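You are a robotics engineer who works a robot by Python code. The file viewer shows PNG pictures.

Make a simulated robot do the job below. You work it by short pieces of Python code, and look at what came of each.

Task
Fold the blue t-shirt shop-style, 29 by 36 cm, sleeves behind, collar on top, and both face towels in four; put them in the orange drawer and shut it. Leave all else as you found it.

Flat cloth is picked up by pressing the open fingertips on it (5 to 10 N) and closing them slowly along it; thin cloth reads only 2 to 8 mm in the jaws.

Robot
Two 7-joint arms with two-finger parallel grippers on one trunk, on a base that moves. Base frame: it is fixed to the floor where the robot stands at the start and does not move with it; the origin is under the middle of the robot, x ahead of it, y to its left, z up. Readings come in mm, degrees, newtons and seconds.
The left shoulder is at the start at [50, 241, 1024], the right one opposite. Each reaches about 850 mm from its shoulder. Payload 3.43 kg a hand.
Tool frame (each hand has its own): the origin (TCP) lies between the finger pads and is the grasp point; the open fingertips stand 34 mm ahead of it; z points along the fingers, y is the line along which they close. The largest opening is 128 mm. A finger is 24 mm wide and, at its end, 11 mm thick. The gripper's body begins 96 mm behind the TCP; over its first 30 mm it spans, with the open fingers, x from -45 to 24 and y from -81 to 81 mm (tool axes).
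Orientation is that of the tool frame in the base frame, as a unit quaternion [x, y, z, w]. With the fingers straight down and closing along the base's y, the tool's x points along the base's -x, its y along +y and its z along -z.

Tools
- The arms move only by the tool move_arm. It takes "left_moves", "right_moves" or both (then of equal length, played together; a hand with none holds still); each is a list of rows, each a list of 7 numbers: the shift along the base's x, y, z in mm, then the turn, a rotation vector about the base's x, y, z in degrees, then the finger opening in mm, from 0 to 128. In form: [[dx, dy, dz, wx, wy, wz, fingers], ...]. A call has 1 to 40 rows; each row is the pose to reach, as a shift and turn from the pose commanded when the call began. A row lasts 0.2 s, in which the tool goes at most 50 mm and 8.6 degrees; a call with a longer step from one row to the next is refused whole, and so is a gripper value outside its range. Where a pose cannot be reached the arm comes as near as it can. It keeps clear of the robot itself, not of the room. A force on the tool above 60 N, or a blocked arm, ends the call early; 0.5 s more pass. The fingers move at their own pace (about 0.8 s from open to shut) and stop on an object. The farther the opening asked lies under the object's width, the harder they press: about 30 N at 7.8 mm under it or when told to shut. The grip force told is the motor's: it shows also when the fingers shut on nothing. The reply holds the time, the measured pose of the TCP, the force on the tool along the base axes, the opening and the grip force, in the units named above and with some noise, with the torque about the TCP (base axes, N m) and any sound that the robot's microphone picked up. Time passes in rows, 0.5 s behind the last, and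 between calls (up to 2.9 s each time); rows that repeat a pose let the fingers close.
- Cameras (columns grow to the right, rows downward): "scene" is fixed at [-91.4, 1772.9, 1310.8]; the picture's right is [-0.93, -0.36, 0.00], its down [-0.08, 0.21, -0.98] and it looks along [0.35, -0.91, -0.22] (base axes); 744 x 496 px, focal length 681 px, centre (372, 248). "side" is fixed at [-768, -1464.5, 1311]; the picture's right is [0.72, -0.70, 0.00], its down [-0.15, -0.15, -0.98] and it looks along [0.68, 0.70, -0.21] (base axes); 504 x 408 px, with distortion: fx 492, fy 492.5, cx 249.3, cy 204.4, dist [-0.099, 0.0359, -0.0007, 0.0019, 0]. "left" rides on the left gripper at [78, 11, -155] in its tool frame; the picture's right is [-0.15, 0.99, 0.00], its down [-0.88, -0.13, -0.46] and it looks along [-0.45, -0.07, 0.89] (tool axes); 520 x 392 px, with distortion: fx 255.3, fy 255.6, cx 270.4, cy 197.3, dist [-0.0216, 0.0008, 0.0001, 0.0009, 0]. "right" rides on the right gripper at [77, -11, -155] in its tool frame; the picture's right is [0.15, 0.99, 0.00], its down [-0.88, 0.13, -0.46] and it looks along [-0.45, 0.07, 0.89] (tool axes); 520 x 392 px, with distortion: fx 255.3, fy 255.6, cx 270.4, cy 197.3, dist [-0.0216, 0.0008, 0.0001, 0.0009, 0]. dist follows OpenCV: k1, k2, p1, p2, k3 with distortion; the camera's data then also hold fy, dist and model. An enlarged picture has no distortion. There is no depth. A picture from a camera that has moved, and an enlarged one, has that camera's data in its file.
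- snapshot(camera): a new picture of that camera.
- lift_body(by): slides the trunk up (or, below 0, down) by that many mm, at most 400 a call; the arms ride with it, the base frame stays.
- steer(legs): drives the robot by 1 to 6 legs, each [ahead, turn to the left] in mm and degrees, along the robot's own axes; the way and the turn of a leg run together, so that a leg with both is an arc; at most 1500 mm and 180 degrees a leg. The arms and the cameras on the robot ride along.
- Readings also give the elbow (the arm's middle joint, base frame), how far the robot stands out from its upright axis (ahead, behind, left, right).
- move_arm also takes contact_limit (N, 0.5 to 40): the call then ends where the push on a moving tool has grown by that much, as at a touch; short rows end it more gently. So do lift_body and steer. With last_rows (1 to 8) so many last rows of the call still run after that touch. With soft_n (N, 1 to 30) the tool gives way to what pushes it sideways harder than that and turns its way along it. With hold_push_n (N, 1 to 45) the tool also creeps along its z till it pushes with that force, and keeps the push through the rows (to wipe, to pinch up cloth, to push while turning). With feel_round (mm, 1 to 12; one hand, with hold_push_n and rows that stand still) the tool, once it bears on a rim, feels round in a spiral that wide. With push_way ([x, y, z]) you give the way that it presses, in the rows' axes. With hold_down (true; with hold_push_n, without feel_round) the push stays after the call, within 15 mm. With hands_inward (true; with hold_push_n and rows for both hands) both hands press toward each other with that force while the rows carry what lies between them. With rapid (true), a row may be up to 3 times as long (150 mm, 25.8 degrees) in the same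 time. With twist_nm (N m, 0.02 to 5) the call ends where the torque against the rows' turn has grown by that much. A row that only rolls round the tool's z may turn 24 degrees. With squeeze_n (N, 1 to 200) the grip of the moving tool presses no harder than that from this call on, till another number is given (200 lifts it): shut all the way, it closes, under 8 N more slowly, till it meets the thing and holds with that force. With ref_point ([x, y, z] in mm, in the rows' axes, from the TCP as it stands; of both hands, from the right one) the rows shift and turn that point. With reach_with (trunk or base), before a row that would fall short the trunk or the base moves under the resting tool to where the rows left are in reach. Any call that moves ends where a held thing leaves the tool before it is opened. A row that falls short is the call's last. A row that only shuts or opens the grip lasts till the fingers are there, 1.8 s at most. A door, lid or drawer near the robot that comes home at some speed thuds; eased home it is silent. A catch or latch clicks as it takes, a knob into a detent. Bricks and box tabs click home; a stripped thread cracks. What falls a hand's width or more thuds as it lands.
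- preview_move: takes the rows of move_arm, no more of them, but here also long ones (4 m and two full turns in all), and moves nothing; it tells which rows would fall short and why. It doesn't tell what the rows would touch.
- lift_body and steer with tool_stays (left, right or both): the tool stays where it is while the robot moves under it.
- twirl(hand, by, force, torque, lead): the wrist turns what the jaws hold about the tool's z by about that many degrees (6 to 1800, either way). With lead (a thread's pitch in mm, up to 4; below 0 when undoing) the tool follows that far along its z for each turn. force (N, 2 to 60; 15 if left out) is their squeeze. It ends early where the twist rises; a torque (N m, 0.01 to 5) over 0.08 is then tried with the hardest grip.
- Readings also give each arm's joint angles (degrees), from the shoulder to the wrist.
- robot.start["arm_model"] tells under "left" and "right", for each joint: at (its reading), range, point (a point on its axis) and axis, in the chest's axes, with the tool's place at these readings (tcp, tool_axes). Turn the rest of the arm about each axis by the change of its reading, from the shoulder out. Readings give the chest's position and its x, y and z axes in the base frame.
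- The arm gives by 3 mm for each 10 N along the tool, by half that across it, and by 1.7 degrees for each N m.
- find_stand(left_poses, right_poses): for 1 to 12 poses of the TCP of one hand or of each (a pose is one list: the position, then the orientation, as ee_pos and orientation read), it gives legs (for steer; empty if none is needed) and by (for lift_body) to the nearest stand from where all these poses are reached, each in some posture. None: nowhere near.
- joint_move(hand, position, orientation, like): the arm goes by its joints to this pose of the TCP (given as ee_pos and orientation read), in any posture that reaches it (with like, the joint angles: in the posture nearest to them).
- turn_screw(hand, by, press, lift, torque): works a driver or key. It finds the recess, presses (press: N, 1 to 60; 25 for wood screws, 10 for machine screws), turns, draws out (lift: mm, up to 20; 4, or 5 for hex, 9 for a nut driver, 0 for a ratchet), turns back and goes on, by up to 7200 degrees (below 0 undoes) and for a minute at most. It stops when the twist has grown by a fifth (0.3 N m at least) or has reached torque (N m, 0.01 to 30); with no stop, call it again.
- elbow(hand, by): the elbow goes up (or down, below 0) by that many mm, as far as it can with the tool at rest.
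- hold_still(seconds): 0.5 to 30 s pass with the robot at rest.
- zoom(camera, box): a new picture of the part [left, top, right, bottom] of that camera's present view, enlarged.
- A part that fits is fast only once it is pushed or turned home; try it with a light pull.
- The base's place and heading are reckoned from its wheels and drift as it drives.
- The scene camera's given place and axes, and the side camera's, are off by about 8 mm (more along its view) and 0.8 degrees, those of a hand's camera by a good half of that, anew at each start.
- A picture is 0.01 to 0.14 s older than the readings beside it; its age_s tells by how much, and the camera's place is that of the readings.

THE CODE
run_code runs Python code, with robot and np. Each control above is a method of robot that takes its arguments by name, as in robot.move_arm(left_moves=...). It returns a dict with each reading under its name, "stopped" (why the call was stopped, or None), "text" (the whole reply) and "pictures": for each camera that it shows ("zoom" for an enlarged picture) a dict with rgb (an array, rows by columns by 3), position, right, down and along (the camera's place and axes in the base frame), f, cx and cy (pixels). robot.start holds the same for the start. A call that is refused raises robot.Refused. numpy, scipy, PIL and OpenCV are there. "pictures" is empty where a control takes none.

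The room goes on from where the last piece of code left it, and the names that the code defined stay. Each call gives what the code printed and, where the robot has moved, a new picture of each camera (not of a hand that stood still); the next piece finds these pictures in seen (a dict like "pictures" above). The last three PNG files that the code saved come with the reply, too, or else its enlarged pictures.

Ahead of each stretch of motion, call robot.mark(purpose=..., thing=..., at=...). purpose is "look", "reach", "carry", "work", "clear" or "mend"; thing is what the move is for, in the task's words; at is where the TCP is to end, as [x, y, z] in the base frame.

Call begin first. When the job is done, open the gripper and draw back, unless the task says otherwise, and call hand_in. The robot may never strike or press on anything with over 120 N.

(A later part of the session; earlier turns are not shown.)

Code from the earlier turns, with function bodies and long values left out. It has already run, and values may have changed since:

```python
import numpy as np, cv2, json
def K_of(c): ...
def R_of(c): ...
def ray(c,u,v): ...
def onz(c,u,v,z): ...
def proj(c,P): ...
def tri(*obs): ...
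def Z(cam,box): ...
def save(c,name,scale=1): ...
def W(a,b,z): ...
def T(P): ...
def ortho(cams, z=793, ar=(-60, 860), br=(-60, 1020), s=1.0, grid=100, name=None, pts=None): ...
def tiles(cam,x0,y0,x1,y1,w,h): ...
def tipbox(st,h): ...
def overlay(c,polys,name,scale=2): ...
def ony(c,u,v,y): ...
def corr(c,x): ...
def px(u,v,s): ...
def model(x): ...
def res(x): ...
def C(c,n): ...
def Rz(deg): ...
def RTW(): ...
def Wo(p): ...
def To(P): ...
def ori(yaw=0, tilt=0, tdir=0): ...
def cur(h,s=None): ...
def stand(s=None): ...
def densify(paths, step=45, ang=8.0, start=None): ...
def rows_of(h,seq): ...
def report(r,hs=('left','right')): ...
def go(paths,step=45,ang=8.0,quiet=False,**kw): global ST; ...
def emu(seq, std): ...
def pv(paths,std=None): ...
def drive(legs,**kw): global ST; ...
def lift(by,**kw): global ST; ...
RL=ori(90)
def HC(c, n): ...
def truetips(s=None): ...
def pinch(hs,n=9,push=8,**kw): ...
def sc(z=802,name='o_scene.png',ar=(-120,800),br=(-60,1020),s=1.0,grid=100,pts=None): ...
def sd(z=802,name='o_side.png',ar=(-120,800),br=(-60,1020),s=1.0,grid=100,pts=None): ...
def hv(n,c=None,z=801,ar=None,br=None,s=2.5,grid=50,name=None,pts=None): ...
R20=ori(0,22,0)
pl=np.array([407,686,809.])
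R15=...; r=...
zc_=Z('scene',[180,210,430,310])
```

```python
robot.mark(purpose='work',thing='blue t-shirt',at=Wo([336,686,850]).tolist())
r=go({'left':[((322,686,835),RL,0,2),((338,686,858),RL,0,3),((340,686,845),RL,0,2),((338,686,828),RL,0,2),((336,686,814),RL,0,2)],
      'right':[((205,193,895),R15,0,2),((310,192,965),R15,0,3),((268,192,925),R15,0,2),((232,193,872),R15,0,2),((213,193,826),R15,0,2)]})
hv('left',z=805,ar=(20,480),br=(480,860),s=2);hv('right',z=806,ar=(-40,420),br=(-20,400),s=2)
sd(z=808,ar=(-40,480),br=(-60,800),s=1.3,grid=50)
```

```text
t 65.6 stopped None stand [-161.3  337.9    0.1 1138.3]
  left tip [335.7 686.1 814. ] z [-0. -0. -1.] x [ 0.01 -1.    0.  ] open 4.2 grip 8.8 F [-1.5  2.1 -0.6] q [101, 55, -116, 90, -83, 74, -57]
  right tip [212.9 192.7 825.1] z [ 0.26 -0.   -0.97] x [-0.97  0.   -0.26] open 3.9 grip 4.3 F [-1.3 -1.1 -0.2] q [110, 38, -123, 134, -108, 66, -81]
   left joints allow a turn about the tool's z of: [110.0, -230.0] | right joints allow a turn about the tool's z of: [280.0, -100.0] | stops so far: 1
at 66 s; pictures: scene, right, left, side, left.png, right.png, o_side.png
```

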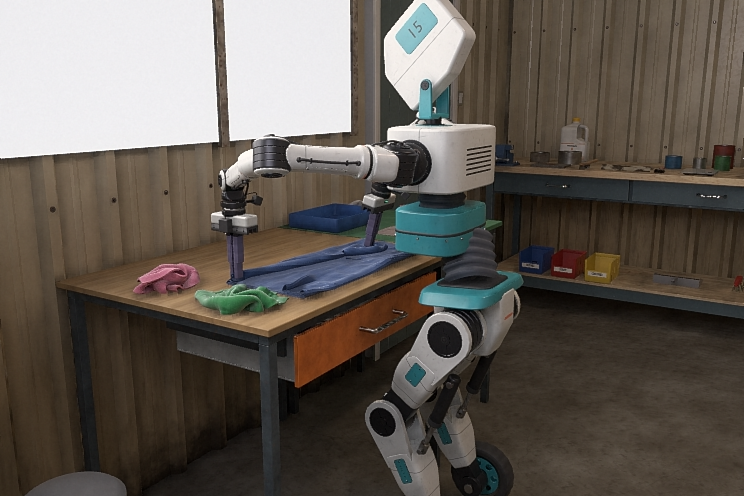

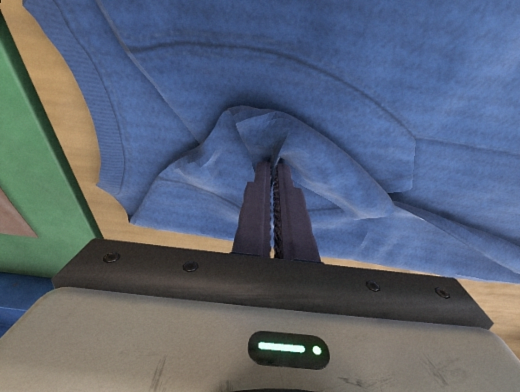

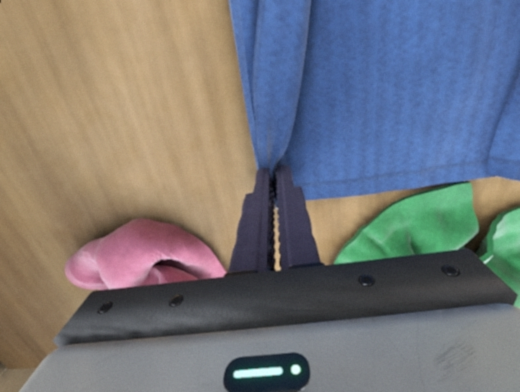

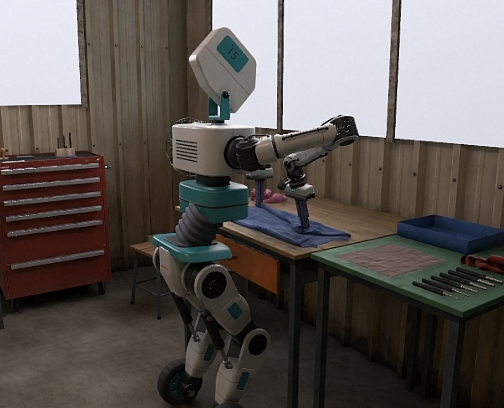

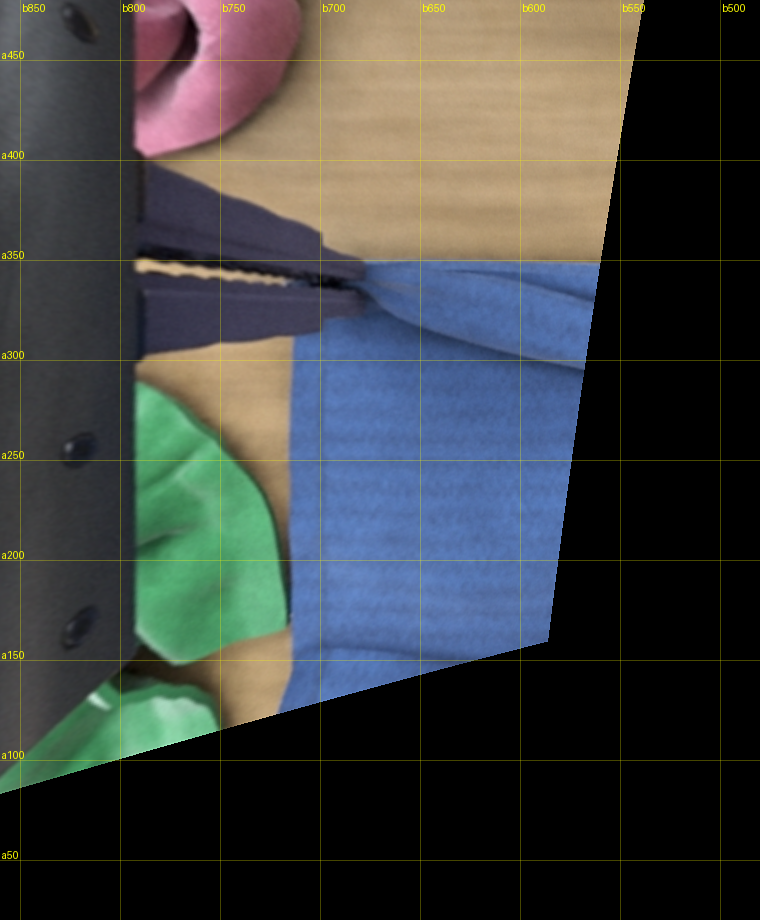

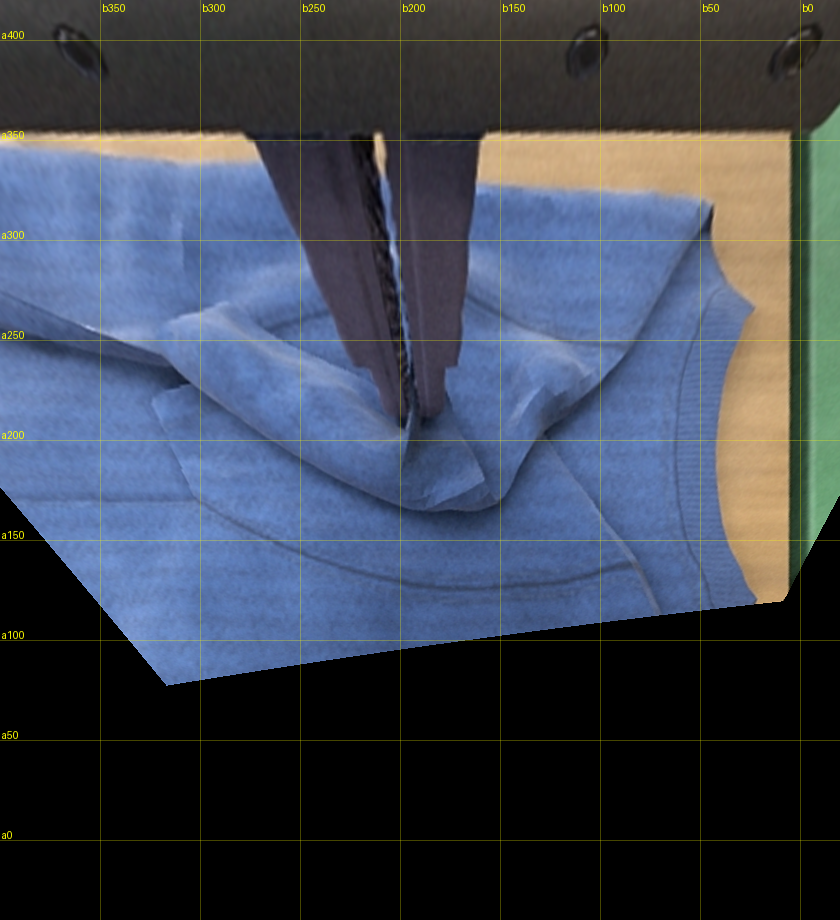

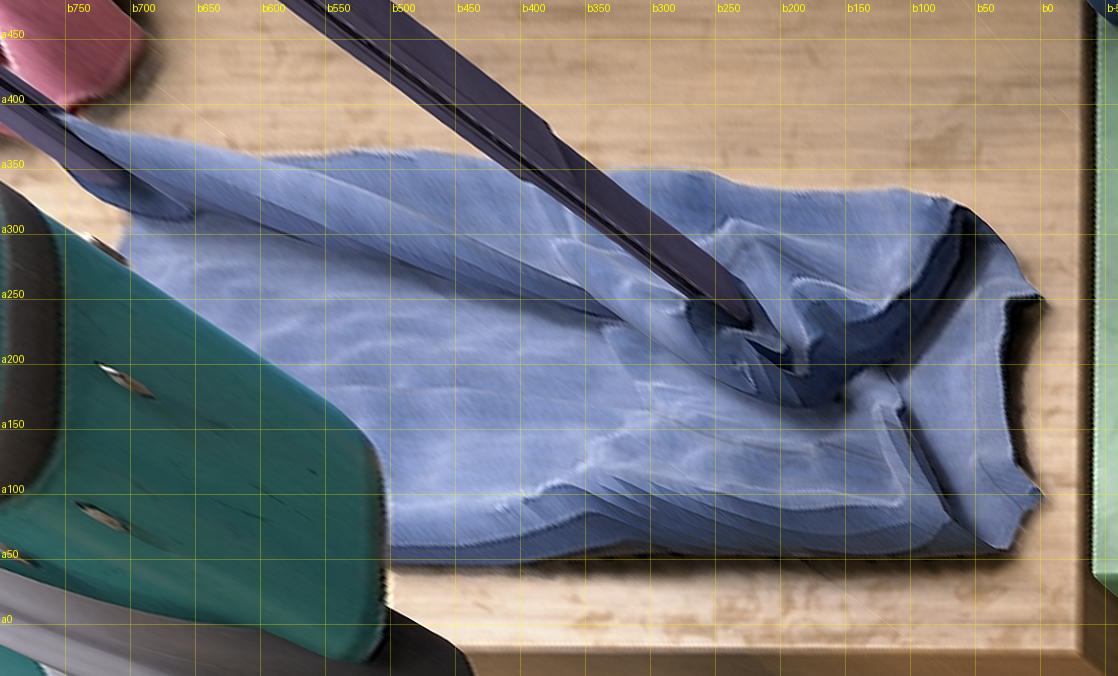

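```python
robot.mark(purpose='clear',thing='blue t-shirt',at=Wo([270,686,920]).tolist())
R0_=ori(0,0,0)
r=go({'left':[((333,686,815),RL,26,2),((325,686,815),RL,26,2),((285,686,816),RL,26,3),((265,686,885),RL,46,2)],
      'right':[((200,193,828),ori(0,8,0),0,2),((188,193,828),R0_,22,2),((145,193,828),R0_,22,3),((150,185,900),R0_,46,2)]})
hv('left',z=805,ar=(20,480),br=(480,860),s=2);hv('right',z=806,ar=(-40,420),br=(-20,400),s=2)
zc_=Z('scene',[180,210,430,310]); save(zc_,'a.png',1.5)
```

```text
t 68.1 stopped None stand [-161.3  337.9    0.1 1138.7]
  left tip [265.3 686.2 884.9] z [ 0.  0. -1.] x [-0. -1. -0.] open 46.2 grip 0.1 F [-1.5  1.9 -1.4] q [113, 67, -115, 109, -83, 84, -51]
  right tip [150.4 185.2 901. ] z [-0.    0.01 -1.  ] x [-1. -0.  0.] open 46.2 grip 0.0 F [-0.2  0.1  0.6] q [120, 44, -114, 134, -76, 74, -97]
   left joints allow a turn about the tool's z of: [120.0, -220.0] | right joints allow a turn about the tool's z of: [280.0, -70.0] | stops so far: 1
at 68 s; pictures: scene, right, left, side, left.png, right.png, a.png
```

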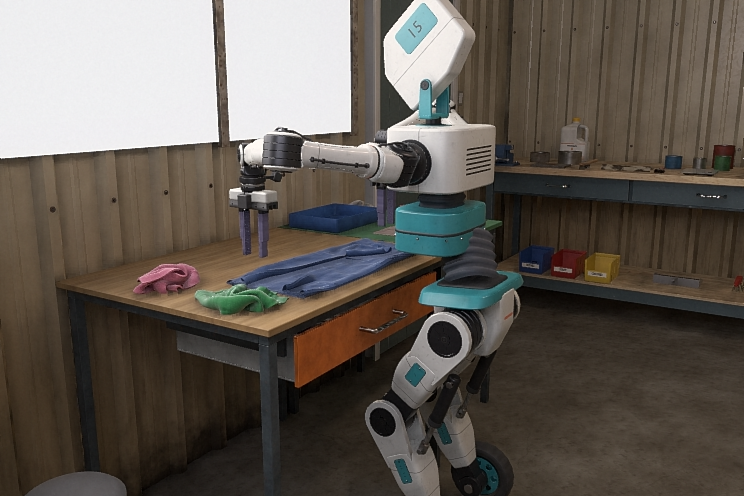

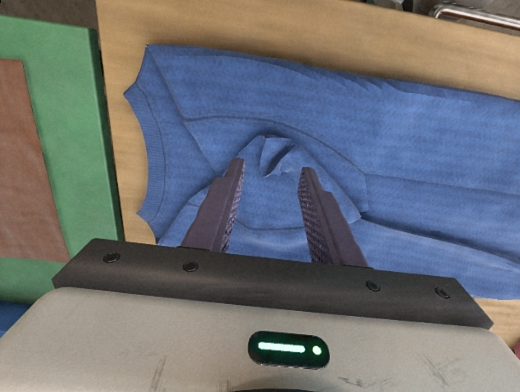

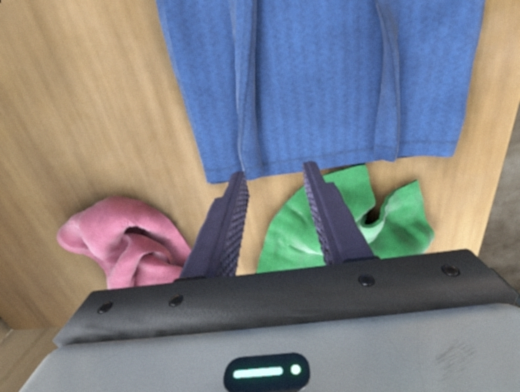

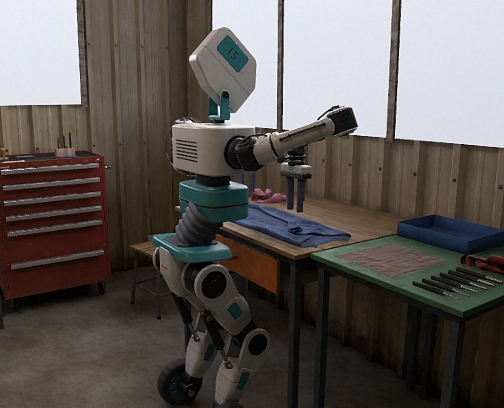

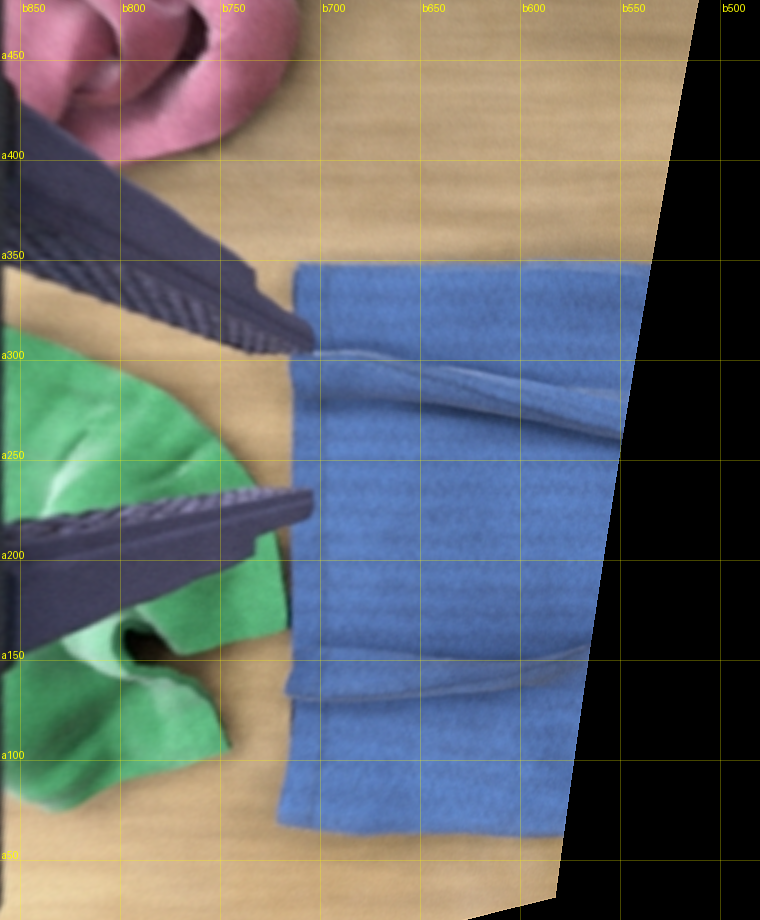

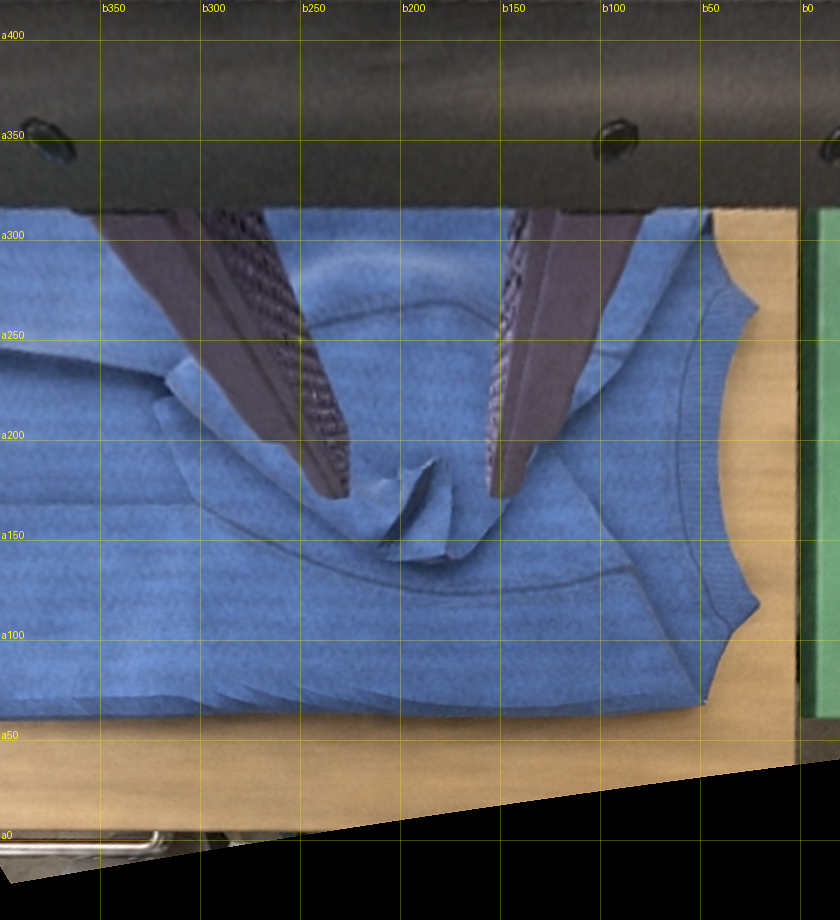

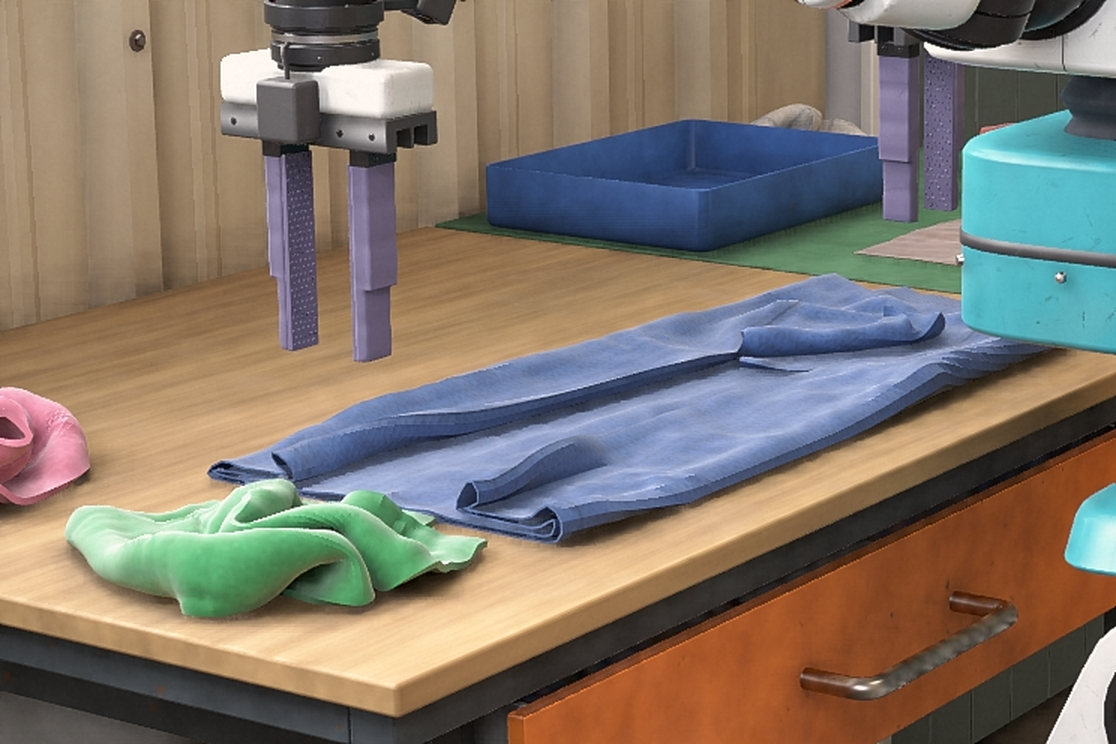

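```python
def pv(paths,std=None):
    args={h+'_moves':rows_of(h,emu(s,std) if std else [w[:3] for w in s]) for h,s in paths.items()}
    r=robot.preview_move(**args); print(r['text'].split('\nat ')[0]); return r
def oL(t): return ori(90,t,-90)   # left, fingers leaning toward -b by t
def oR(t): return ori(-90,t,90)   # right, fingers leaning toward +b by t
L=[((200,450,890),oL(0),50),((100,200,880),oL(0),50),((84,52,850),oL(0),50),((84,52,802),oL(0),50),((98,52,802),oL(0),0),((96,60,900),oL(20),0),((95,66,1050),oL(45),0),((95,70,1190),oL(60),0),((95,110,1110),oL(62),0),((95,290,990),oL(62),0),((95,400,880),oL(62),0),((95,425,835),oL(62),0),((95,470,860),oL(62),40)]
Rr=[((250,120,890),oR(20),50),((301,60,870),oR(42),50),((301,63,850),oR(42),50),((301,63,810),oR(42),50),((287,63,810),oR(42),0),((289,66,900),oR(35),0),((290,70,1050),oR(25),0),((290,74,1190),oR(15),0),((290,110,1110),oR(5),0),((290,290,990),oR(-10),0),((290,400,880),oR(-18),0),((290,425,835),oR(-20),0),((290,455,880),oR(-12),40)]
r=pv({'left':L,'right':Rr})
```

```text
left hand would fall short: row 3, 4, 5, 6, 10, 11, 12 (row 3: the arm would meet the robot's body; short by 142.0 mm and 0.0 degrees; another posture of the arm reaches the last pose; with reach_with the robot looks for a place from which the rows are in reach)
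right hand would fall short: row 12, 13 (row 12: the arm would meet the robot's body; short by 51.0 mm and 2.0 degrees; no clear posture reaches the last pose from here; it does with the base 100.0 mm ahead and 0.0 to the left; it does with the tool turned by [15.0, -3.0, 0.0] degrees about the base axes; with reach_with the robot looks for a place from which the rows are in reach)
at 68 s; pictures: scene, side
```

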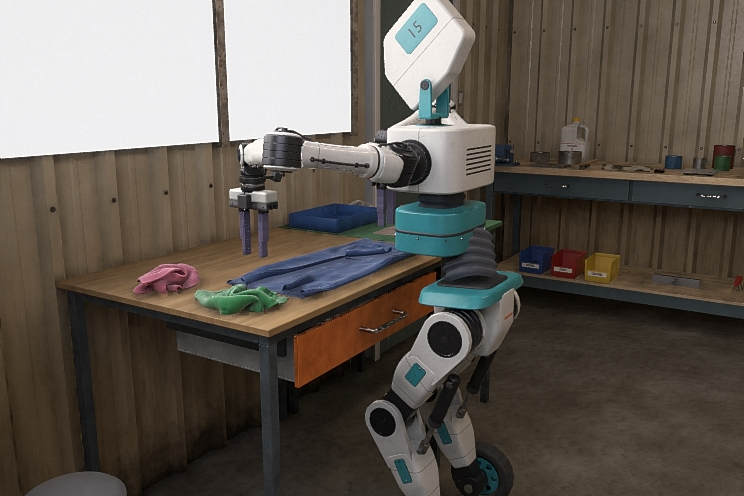

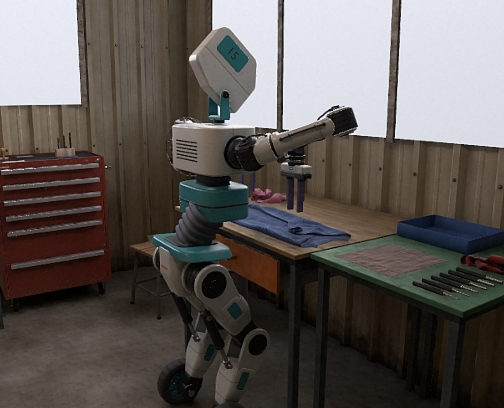

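```python
import time,re
def pq(paths,std=None):
    args={h+'_moves':rows_of(h,emu(s,std) if std else [w[:3] for w in s]) for h,s in paths.items()}
    try: t=robot.preview_move(**args)['text']
    except robot.Refused as e: return 'REF '+str(e)[:80]
    out=[]
    for l in t.split('\n'):
        m=re.match(r'(\w+) hand would fall short: row ([\d, ]+) \(row \d+: ([^;]*); short by ([\d.]+) mm and ([\d.]+)',l)
        if m: out.append('%s[%s] %s %s/%s'%(m[1][0].upper(),m[2].replace(' ',''),m[3][:28],m[4],m[5]))
        elif 'fall short' in l: out.append(l[:120])
    return ' ; '.join(out) or 'OK'
t0=time.time()
for std in [(-200,200,0,1138),(-200,120,0,1138),(-240,200,0,1138),(-240,200,15,1138),(-240,120,15,1138),(-280,120,30,1138),(-280,40,30,1138),(-200,200,0,1220),(-240,160,15,1220)]:
    print(std,pq({'left':L,'right':Rr},std),round(time.time()-t0,1))
```

```text
(-200, 200, 0, 1138) R[10,11,12,13] the arm would meet the robot 31.0/2.0 0.6
(-200, 120, 0, 1138) R[10,11,12,13] the arm would meet the robot 111.0/8.0 1.1
(-240, 200, 0, 1138) R[10,11,12,13] the arm would meet the robot 56.0/4.0 1.6
(-240, 200, 15, 1138) L[3,4,5,6] the arm would meet the robot 75.0/0.0 ; R[11,12,13] the arm would meet the robot 86.0/5.0 2.3
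(-240, 120, 15, 1138) R[10,11,12,13] the arm would meet the robot 22.0/2.0 2.8
(-280, 120, 30, 1138) L[3,4,5,6] the arm would meet the robot 101.0/0.0 ; R[11,12,13] the arm is stretched 103.0/6.0 3.4
(-280, 40, 30, 1138) L[3,4,5,12,13] the arm would meet the robot 15.0/0.0 ; R[10,11,12,13] the arm is stretched 39.0/3.0 4.1
(-200, 200, 0, 1220) R[10,11,12,13] the arm would meet the robot 18.0/1.0 4.6
(-240, 160, 15, 1220) L[3,4,5] the arm would meet the robot 37.0/0.0 ; R[11,12,13] the arm would meet the robot 125.0/7.0 5.3
at 68 s; pictures: scene, side
```

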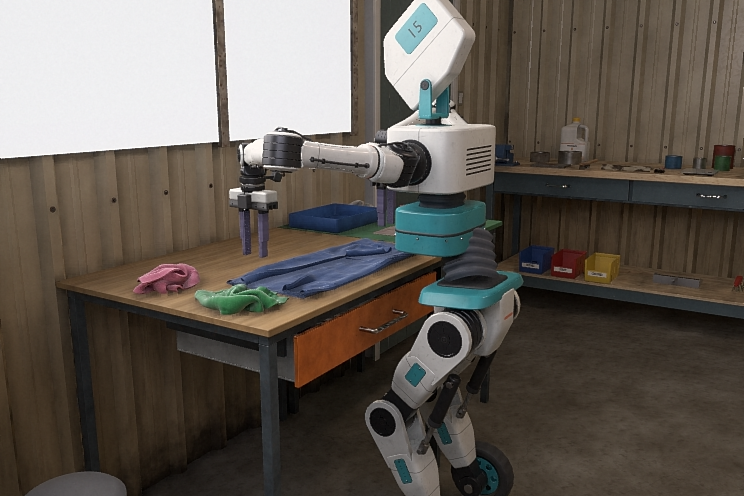

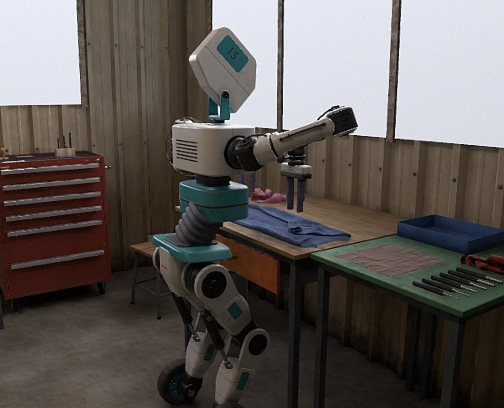

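```python
def planF(tl0=36,tl1=78,tr0=50,tr1=-5,e=400):
    L=[((200,450,890),oL(10),50),((100,200,880),oL(tl0),50),((84,52,850),oL(tl0),50),((84,52,808),oL(tl0),50),((98,52,808),oL(tl0),0),((96,58,900),oL(tl0+8),0),((95,62,1050),oL(55),0),((95,66,1220),oL(65),0),((95,100,1110),oL(70),0),((95,e-135,990),oL(tl1-4),0),((95,e-25,880),oL(tl1),0),((95,e,838),oL(tl1),0),((95,e+50,860),oL(tl1),40)]
    Rr=[((250,120,890),oR(20),50),((301,60,870),oR(tr0),50),((301,63,850),oR(tr0),50),((301,63,811),oR(tr0),50),((287,63,811),oR(tr0),0),((289,66,900),oR(tr0-8),0),((290,68,1050),oR(32),0),((290,70,1220),oR(25),0),((290,100,1110),oR(15),0),((290,e-135,990),oR(tr1+5),0),((290,e-25,880),oR(tr1),0),((290,e,835),oR(tr1),0),((290,e+30,880),oR(tr1+6),40)]
    return {'left':L,'right':Rr}
for z in(1138,1225):
  for tl0 in(25,32,40):
    print(z,tl0,pq(planF(tl0),(-161,338,0,z)))
for std in[(-200,338,0,1138),(-200,338,0,1225),(-200,338,-8,1138)]:
    print(std,pq(planF(32),std))
```

```text
1138 25 L[3,4,5] the arm would meet the robot 27.0/0.0
1138 32 L[13] joint 3, 5 at its end (1 is  33.0/0.0
1138 40 L[13] joint 3, 5 at its end (1 is  33.0/0.0
1225 25 L[3,4,5] the arm would meet the robot 25.0/0.0
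1225 32 OK
1225 40 OK
(-200, 338, 0, 1138) OK
(-200, 338, 0, 1225) OK
(-200, 338, -8, 1138) L[13] joint 3, 5 at its end (1 is  39.0/0.0 ; R[11,12,13] the arm would meet the robot 9.0/0.0
at 68 s; pictures: scene, side
```

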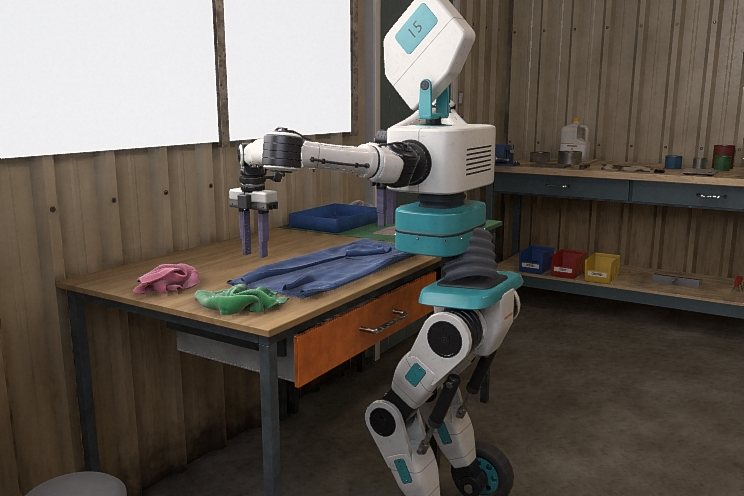

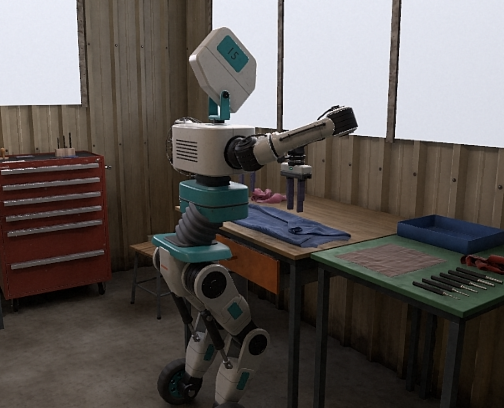

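```python
robot.mark(purpose='reach',thing='blue t-shirt',at=Wo([84,70,870]).tolist())
r=go({'left':[((190,450,890),oL(10),50),((100,200,880),oL(28),50),((84,54,845),oL(33),50)],
      'right':[((240,130,895),ori(-45,15,90),50),((301,70,875),oR(40),50),((301,62,850),oR(46),50)]})
hv('left',z=806,ar=(-20,260),br=(-60,220),s=3.2,grid=20);hv('right',z=806,ar=(160,440),br=(-60,220),s=3.2,grid=20)
```

```text
t 72.0 stopped None stand [-161.3  337.9    0.1 1138. ]
  left tip [ 83.2  53.3 844.4] z [-0.01 -0.54 -0.84] x [-0.   -0.84  0.54] open 49.2 grip 0.1 F [-1.5  4.5 -1.9] q [93, -17, -104, 97, -106, 46, 32]
  right tip [301.2  62.1 850.2] z [-0.01  0.72 -0.7 ] x [0.   0.7  0.72] open 49.2 grip 0.2 F [0.8 0.  0.7] q [96, 67, -117, 83, -35, 66, -96]
   left joints allow a turn about the tool's z of: [30.0, -150.0] | right joints allow a turn about the tool's z of: [280.0, -80.0] | stops so far: 1
at 72 s; pictures: scene, right, left, side, left.png, right.png
```

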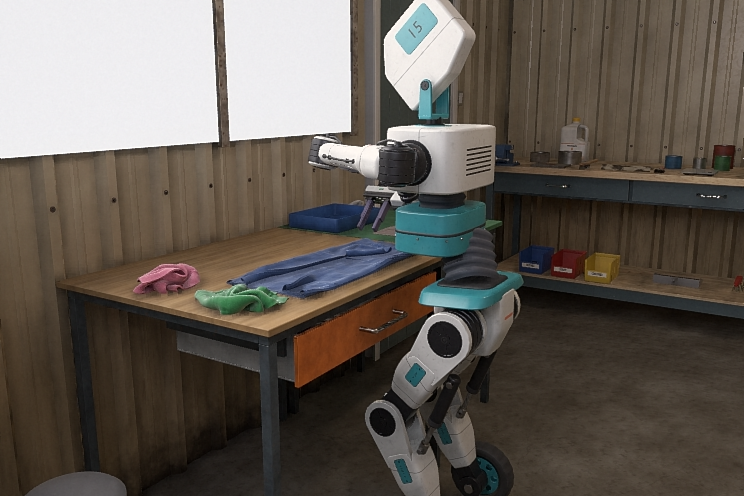

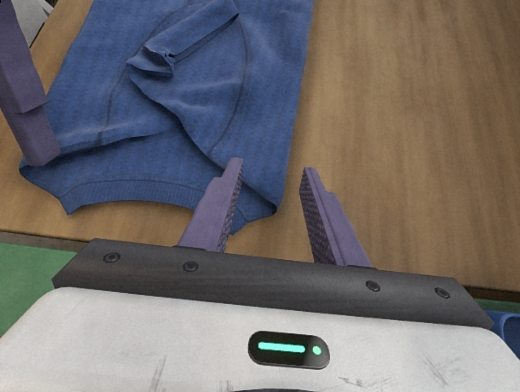

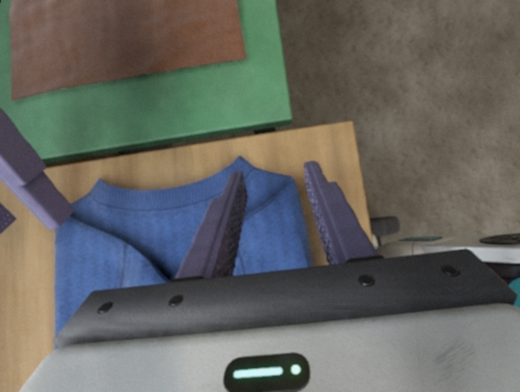

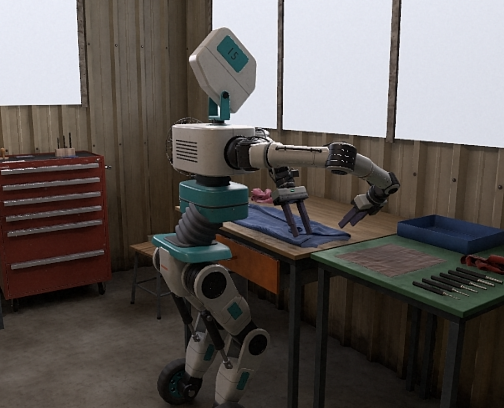

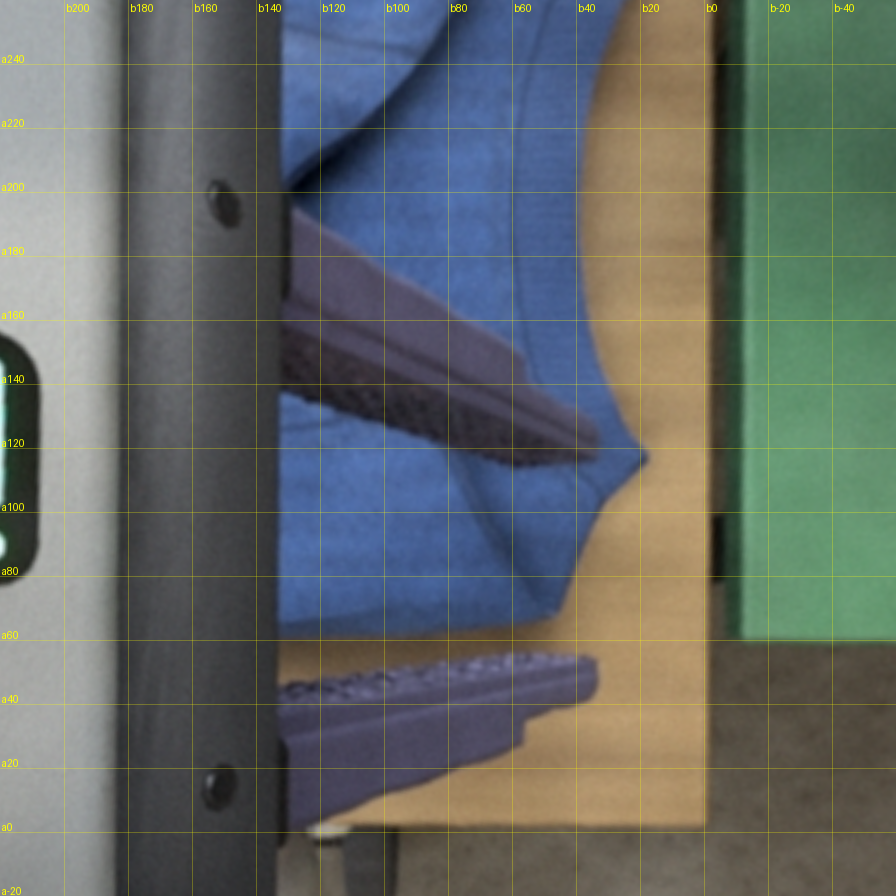

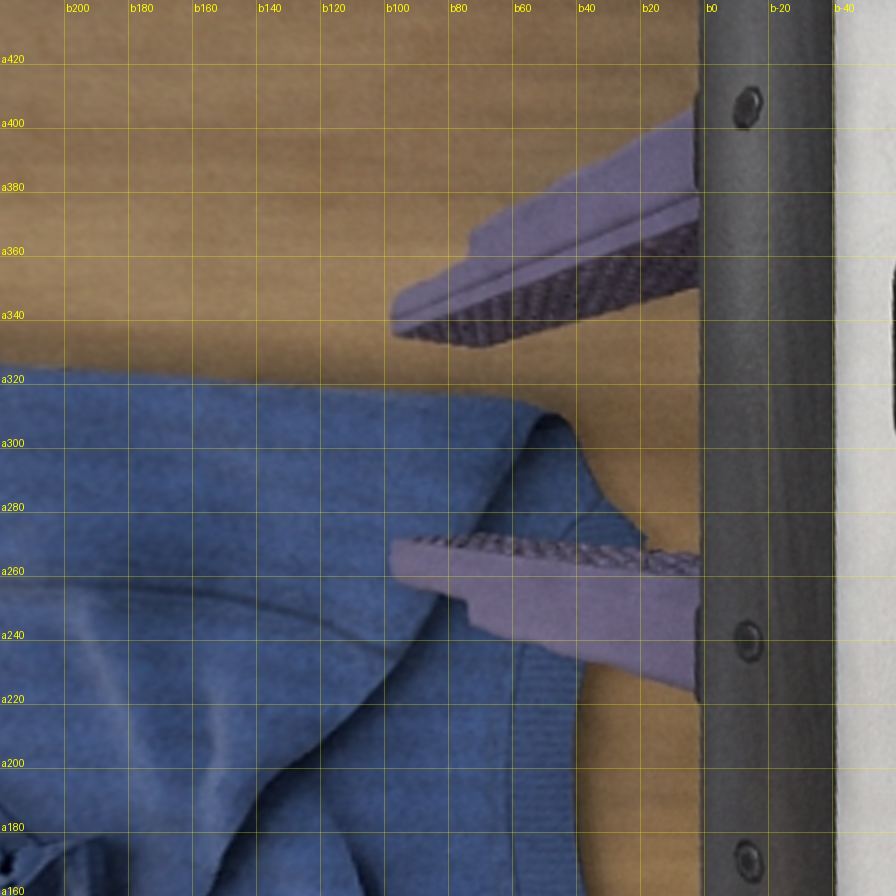

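```python
robot.mark(purpose='reach',thing='blue t-shirt',at=Wo([86,69,837]).tolist())
pl=np.array([86,51,816.]);pr=np.array([294,65,818.]);A=oL(33);B=oR(46)
go({'left':[(pl,A,50,3)],'right':[(pr,B,50,3)]},quiet=True)
r=go({'left':[(pl,A,50,6),(pl+[13,0,0],A,10,10),(pl+[14,0,0],A,0,1),(pl+[14,0,0],A,0,2)],
      'right':[(pr,B,50,6),(pr+[-13,0,0],B,10,10),(pr+[-14,0,0],B,0,1),(pr+[-14,0,0],B,0,2)]},hold_push_n=8,push_way=[0,0,-1])
za_=Z('left',[170,100,390,270]); zb_=Z('right',[170,100,390,270]); zc_=Z('side',[275,200,365,260])
```

```text
t 77.6 stopped None stand [-161.3  337.9    0.1 1138. ]
  left tip [100.1  50.5 808.2] z [ 0.01 -0.55 -0.83] x [-0.   -0.84  0.55] open 4.5 grip 30.4 F [-1.   3.   8.4] q [89, -17, -108, 93, -110, 42, 31]
  right tip [280.3  66.6 810.7] z [ 0.    0.72 -0.69] x [-0.    0.69  0.72] open 4.2 grip 29.9 F [-0.3  0.7  8.4] q [90, 69, -116, 86, -35, 61, -100]
   left joints allow a turn about the tool's z of: [10.0, -160.0] | right joints allow a turn about the tool's z of: [280.0, -70.0] | stops so far: 1
at 78 s; pictures: scene, right, left, side, 159_zoom.png, 160_zoom.png, 161_zoom.png
```

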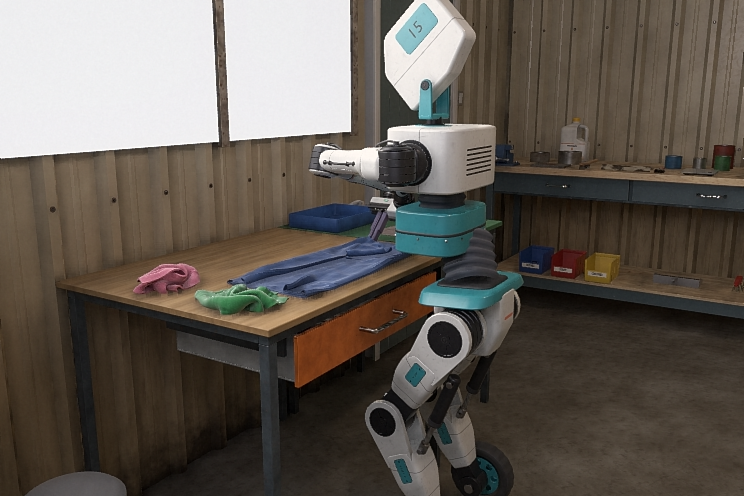

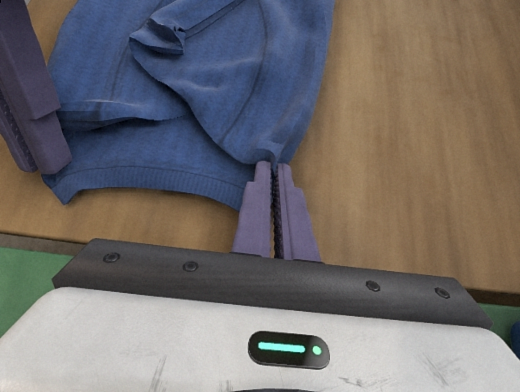

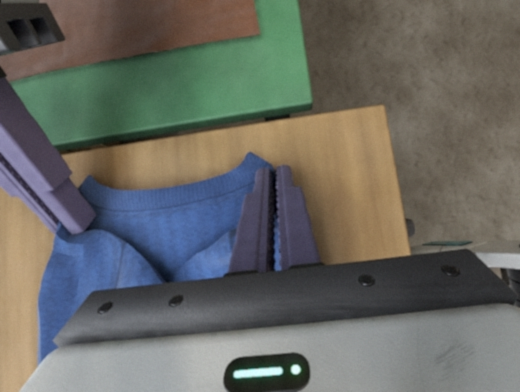

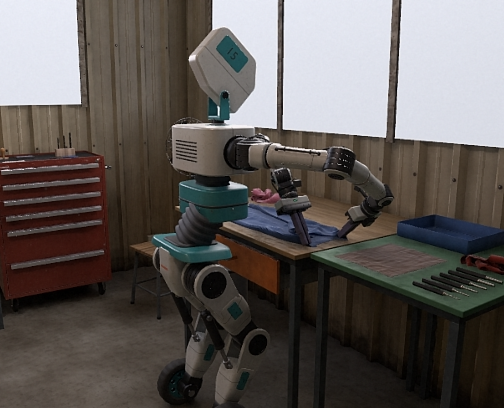

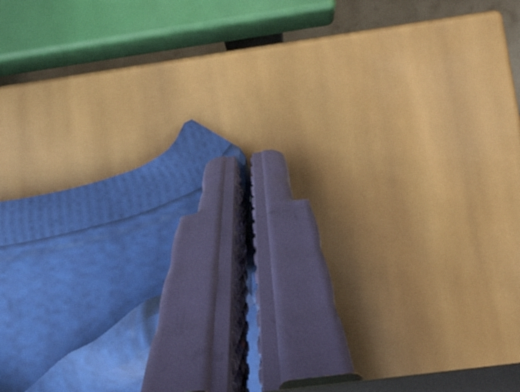

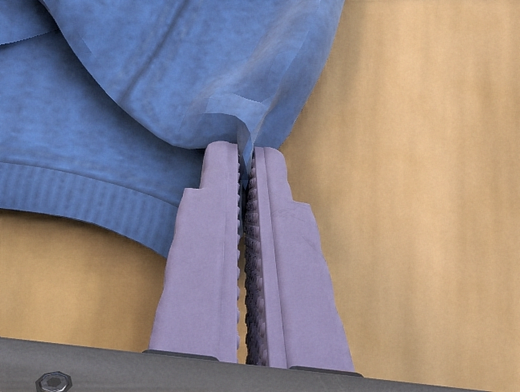

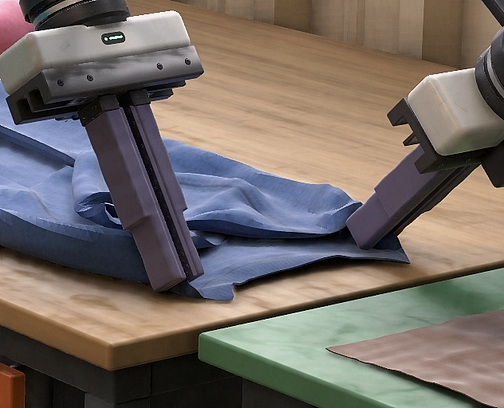

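```python
robot.mark(purpose='work',thing='blue t-shirt',at=Wo([102,90,1190]).tolist())
r=go({'left':[((100,52,840),oL(34),0,2),((100,58,900),oL(40),0,2),((101,62,1050),oL(52),0,5),((102,66,1170),oL(60),0,4)],
      'right':[((282,67,842),oR(45),0,2),((285,68,902),oR(41),0,2),((288,70,1052),oR(32),0,5),((290,72,1172),oR(25),0,4)]})
sc(z=800,ar=(-40,480),br=(-60,800),s=1.3,grid=50)
za_=Z('scene',[230,90,470,310]); save(za_,'a.png',1.3); zb_=Z('side',[200,100,400,260]); save(zb_,'b.png',2)
```

```text
t 80.7 stopped None stand [-161.3  337.9    0.1 1138.3]
  left tip [ 102.3   66.7 1164.9] z [-0.01 -0.86 -0.51] x [ 0.   -0.51  0.86] open 4.2 grip 30.2 F [-1.9  2.5 -2.7] q [108, 4, -73, 108, -90, 45, 27]
  right tip [ 289.    70.7 1168.3] z [ 0.    0.42 -0.91] x [0.   0.91 0.42] open 4.2 grip 29.5 F [-2.3 -1.1 -1. ] q [134, 53, -105, 76, -46, 104, -57]
   left joints allow a turn about the tool's z of: [200.0, -140.0] | right joints allow a turn about the tool's z of: [240.0, -120.0] | stops so far: 1
at 82 s; pictures: scene, right, left, side, o_scene.png, a.png, b.png
```

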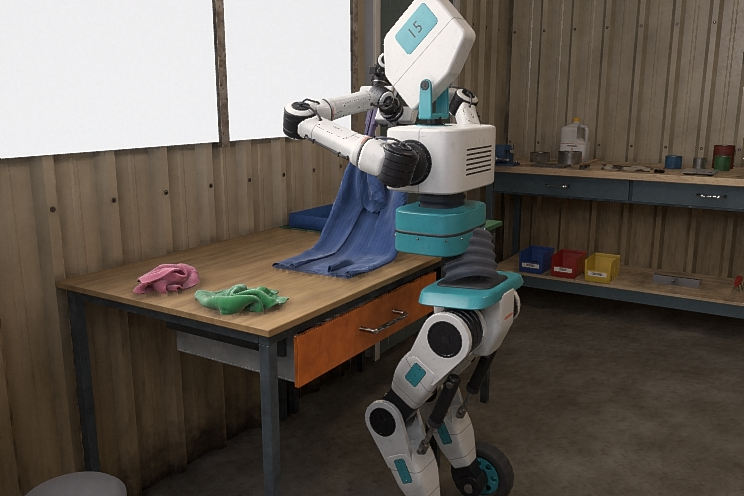

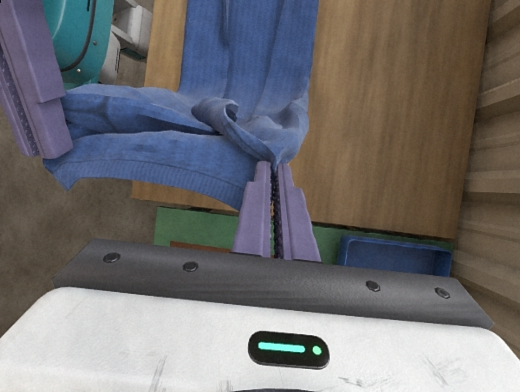

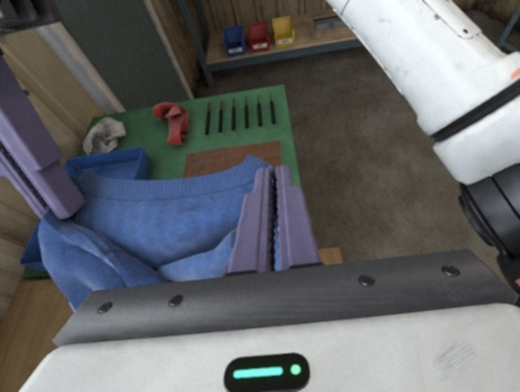

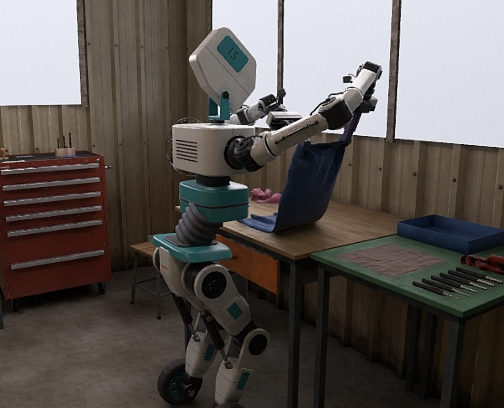

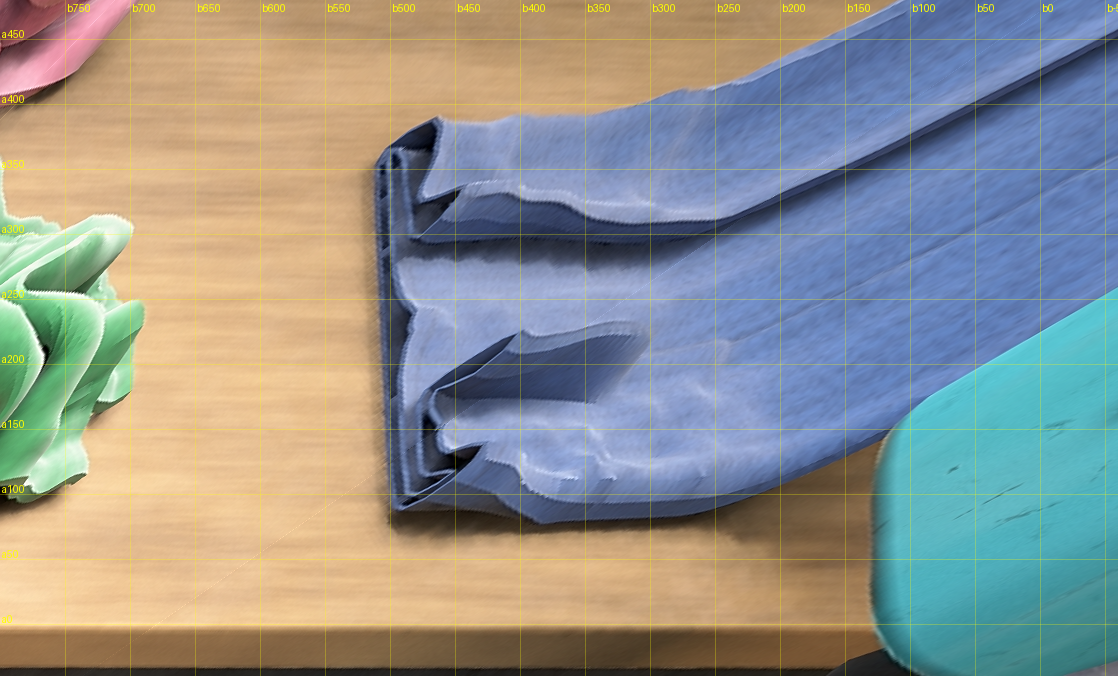

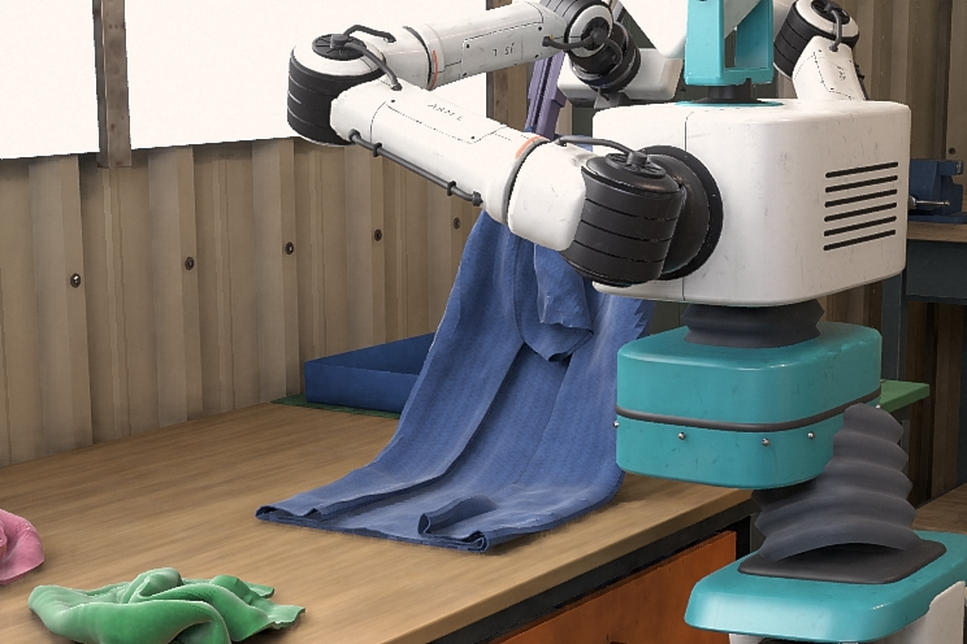

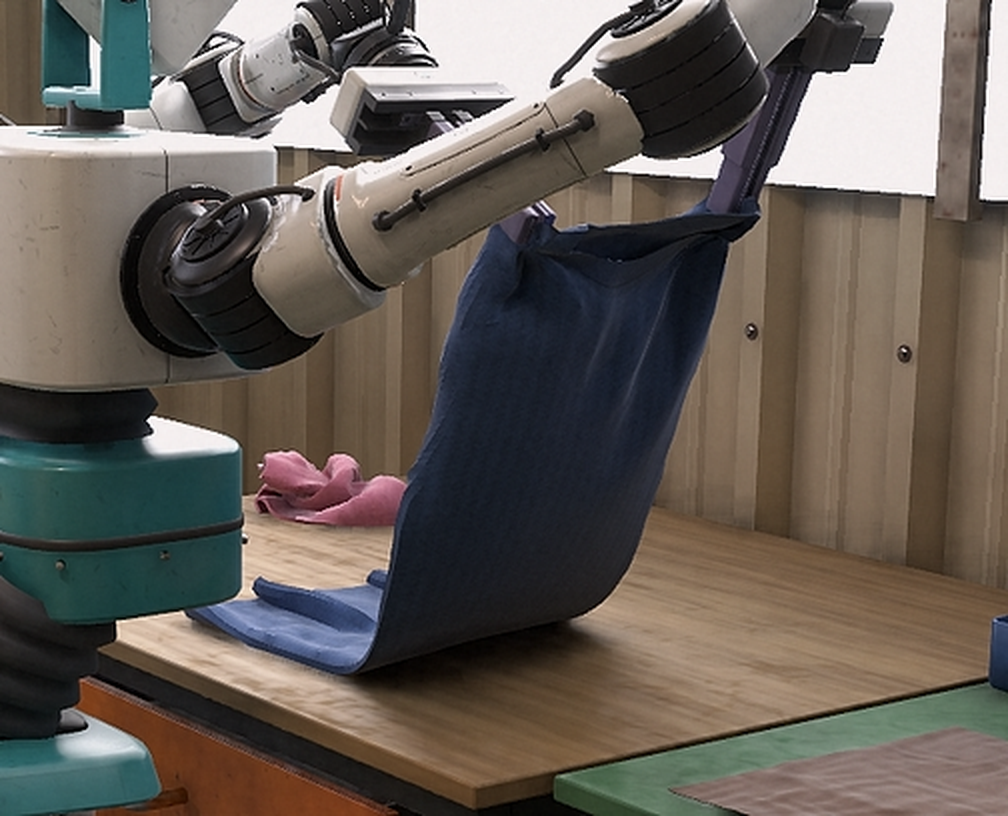

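```python
P={'left':[((104,18,1198),oL(63),0,4)],'right':[((292,22,1200),oR(22),0,4)]}
s=pq(P);print(s)
if s=='OK':
    robot.mark(purpose='work',thing='blue t-shirt',at=Wo([104,48,1214]).tolist())
    r=go(P)
    sc(z=798,ar=(-40,480),br=(-60,800),s=1.3,grid=50)
    hv('right',z=803,ar=(-40,480),br=(-60,600),s=1.6)
```

```text
OK
t 83.2 stopped None stand [-161.3  337.9    0.1 1138.4]
  left tip [ 103.7   17.9 1198. ] z [-0.   -0.89 -0.45] x [-0.01 -0.45  0.89] open 4.2 grip 29.9 F [ 0.5  2.4 -0.9] q [110, -4, -72, 99, -92, 43, 26]
  right tip [ 291.7   22.  1199.3] z [-0.    0.38 -0.93] x [-0.    0.93  0.38] open 4.2 grip 30.1 F [-2.2  0.2 -0.1] q [136, 50, -104, 64, -49, 114, -64]
   left joints allow a turn about the tool's z of: [190.0, -150.0] | right joints allow a turn about the tool's z of: [250.0, -110.0] | stops so far: 1
at 84 s; pictures: scene, right, left, side, o_scene.png, right.png
```

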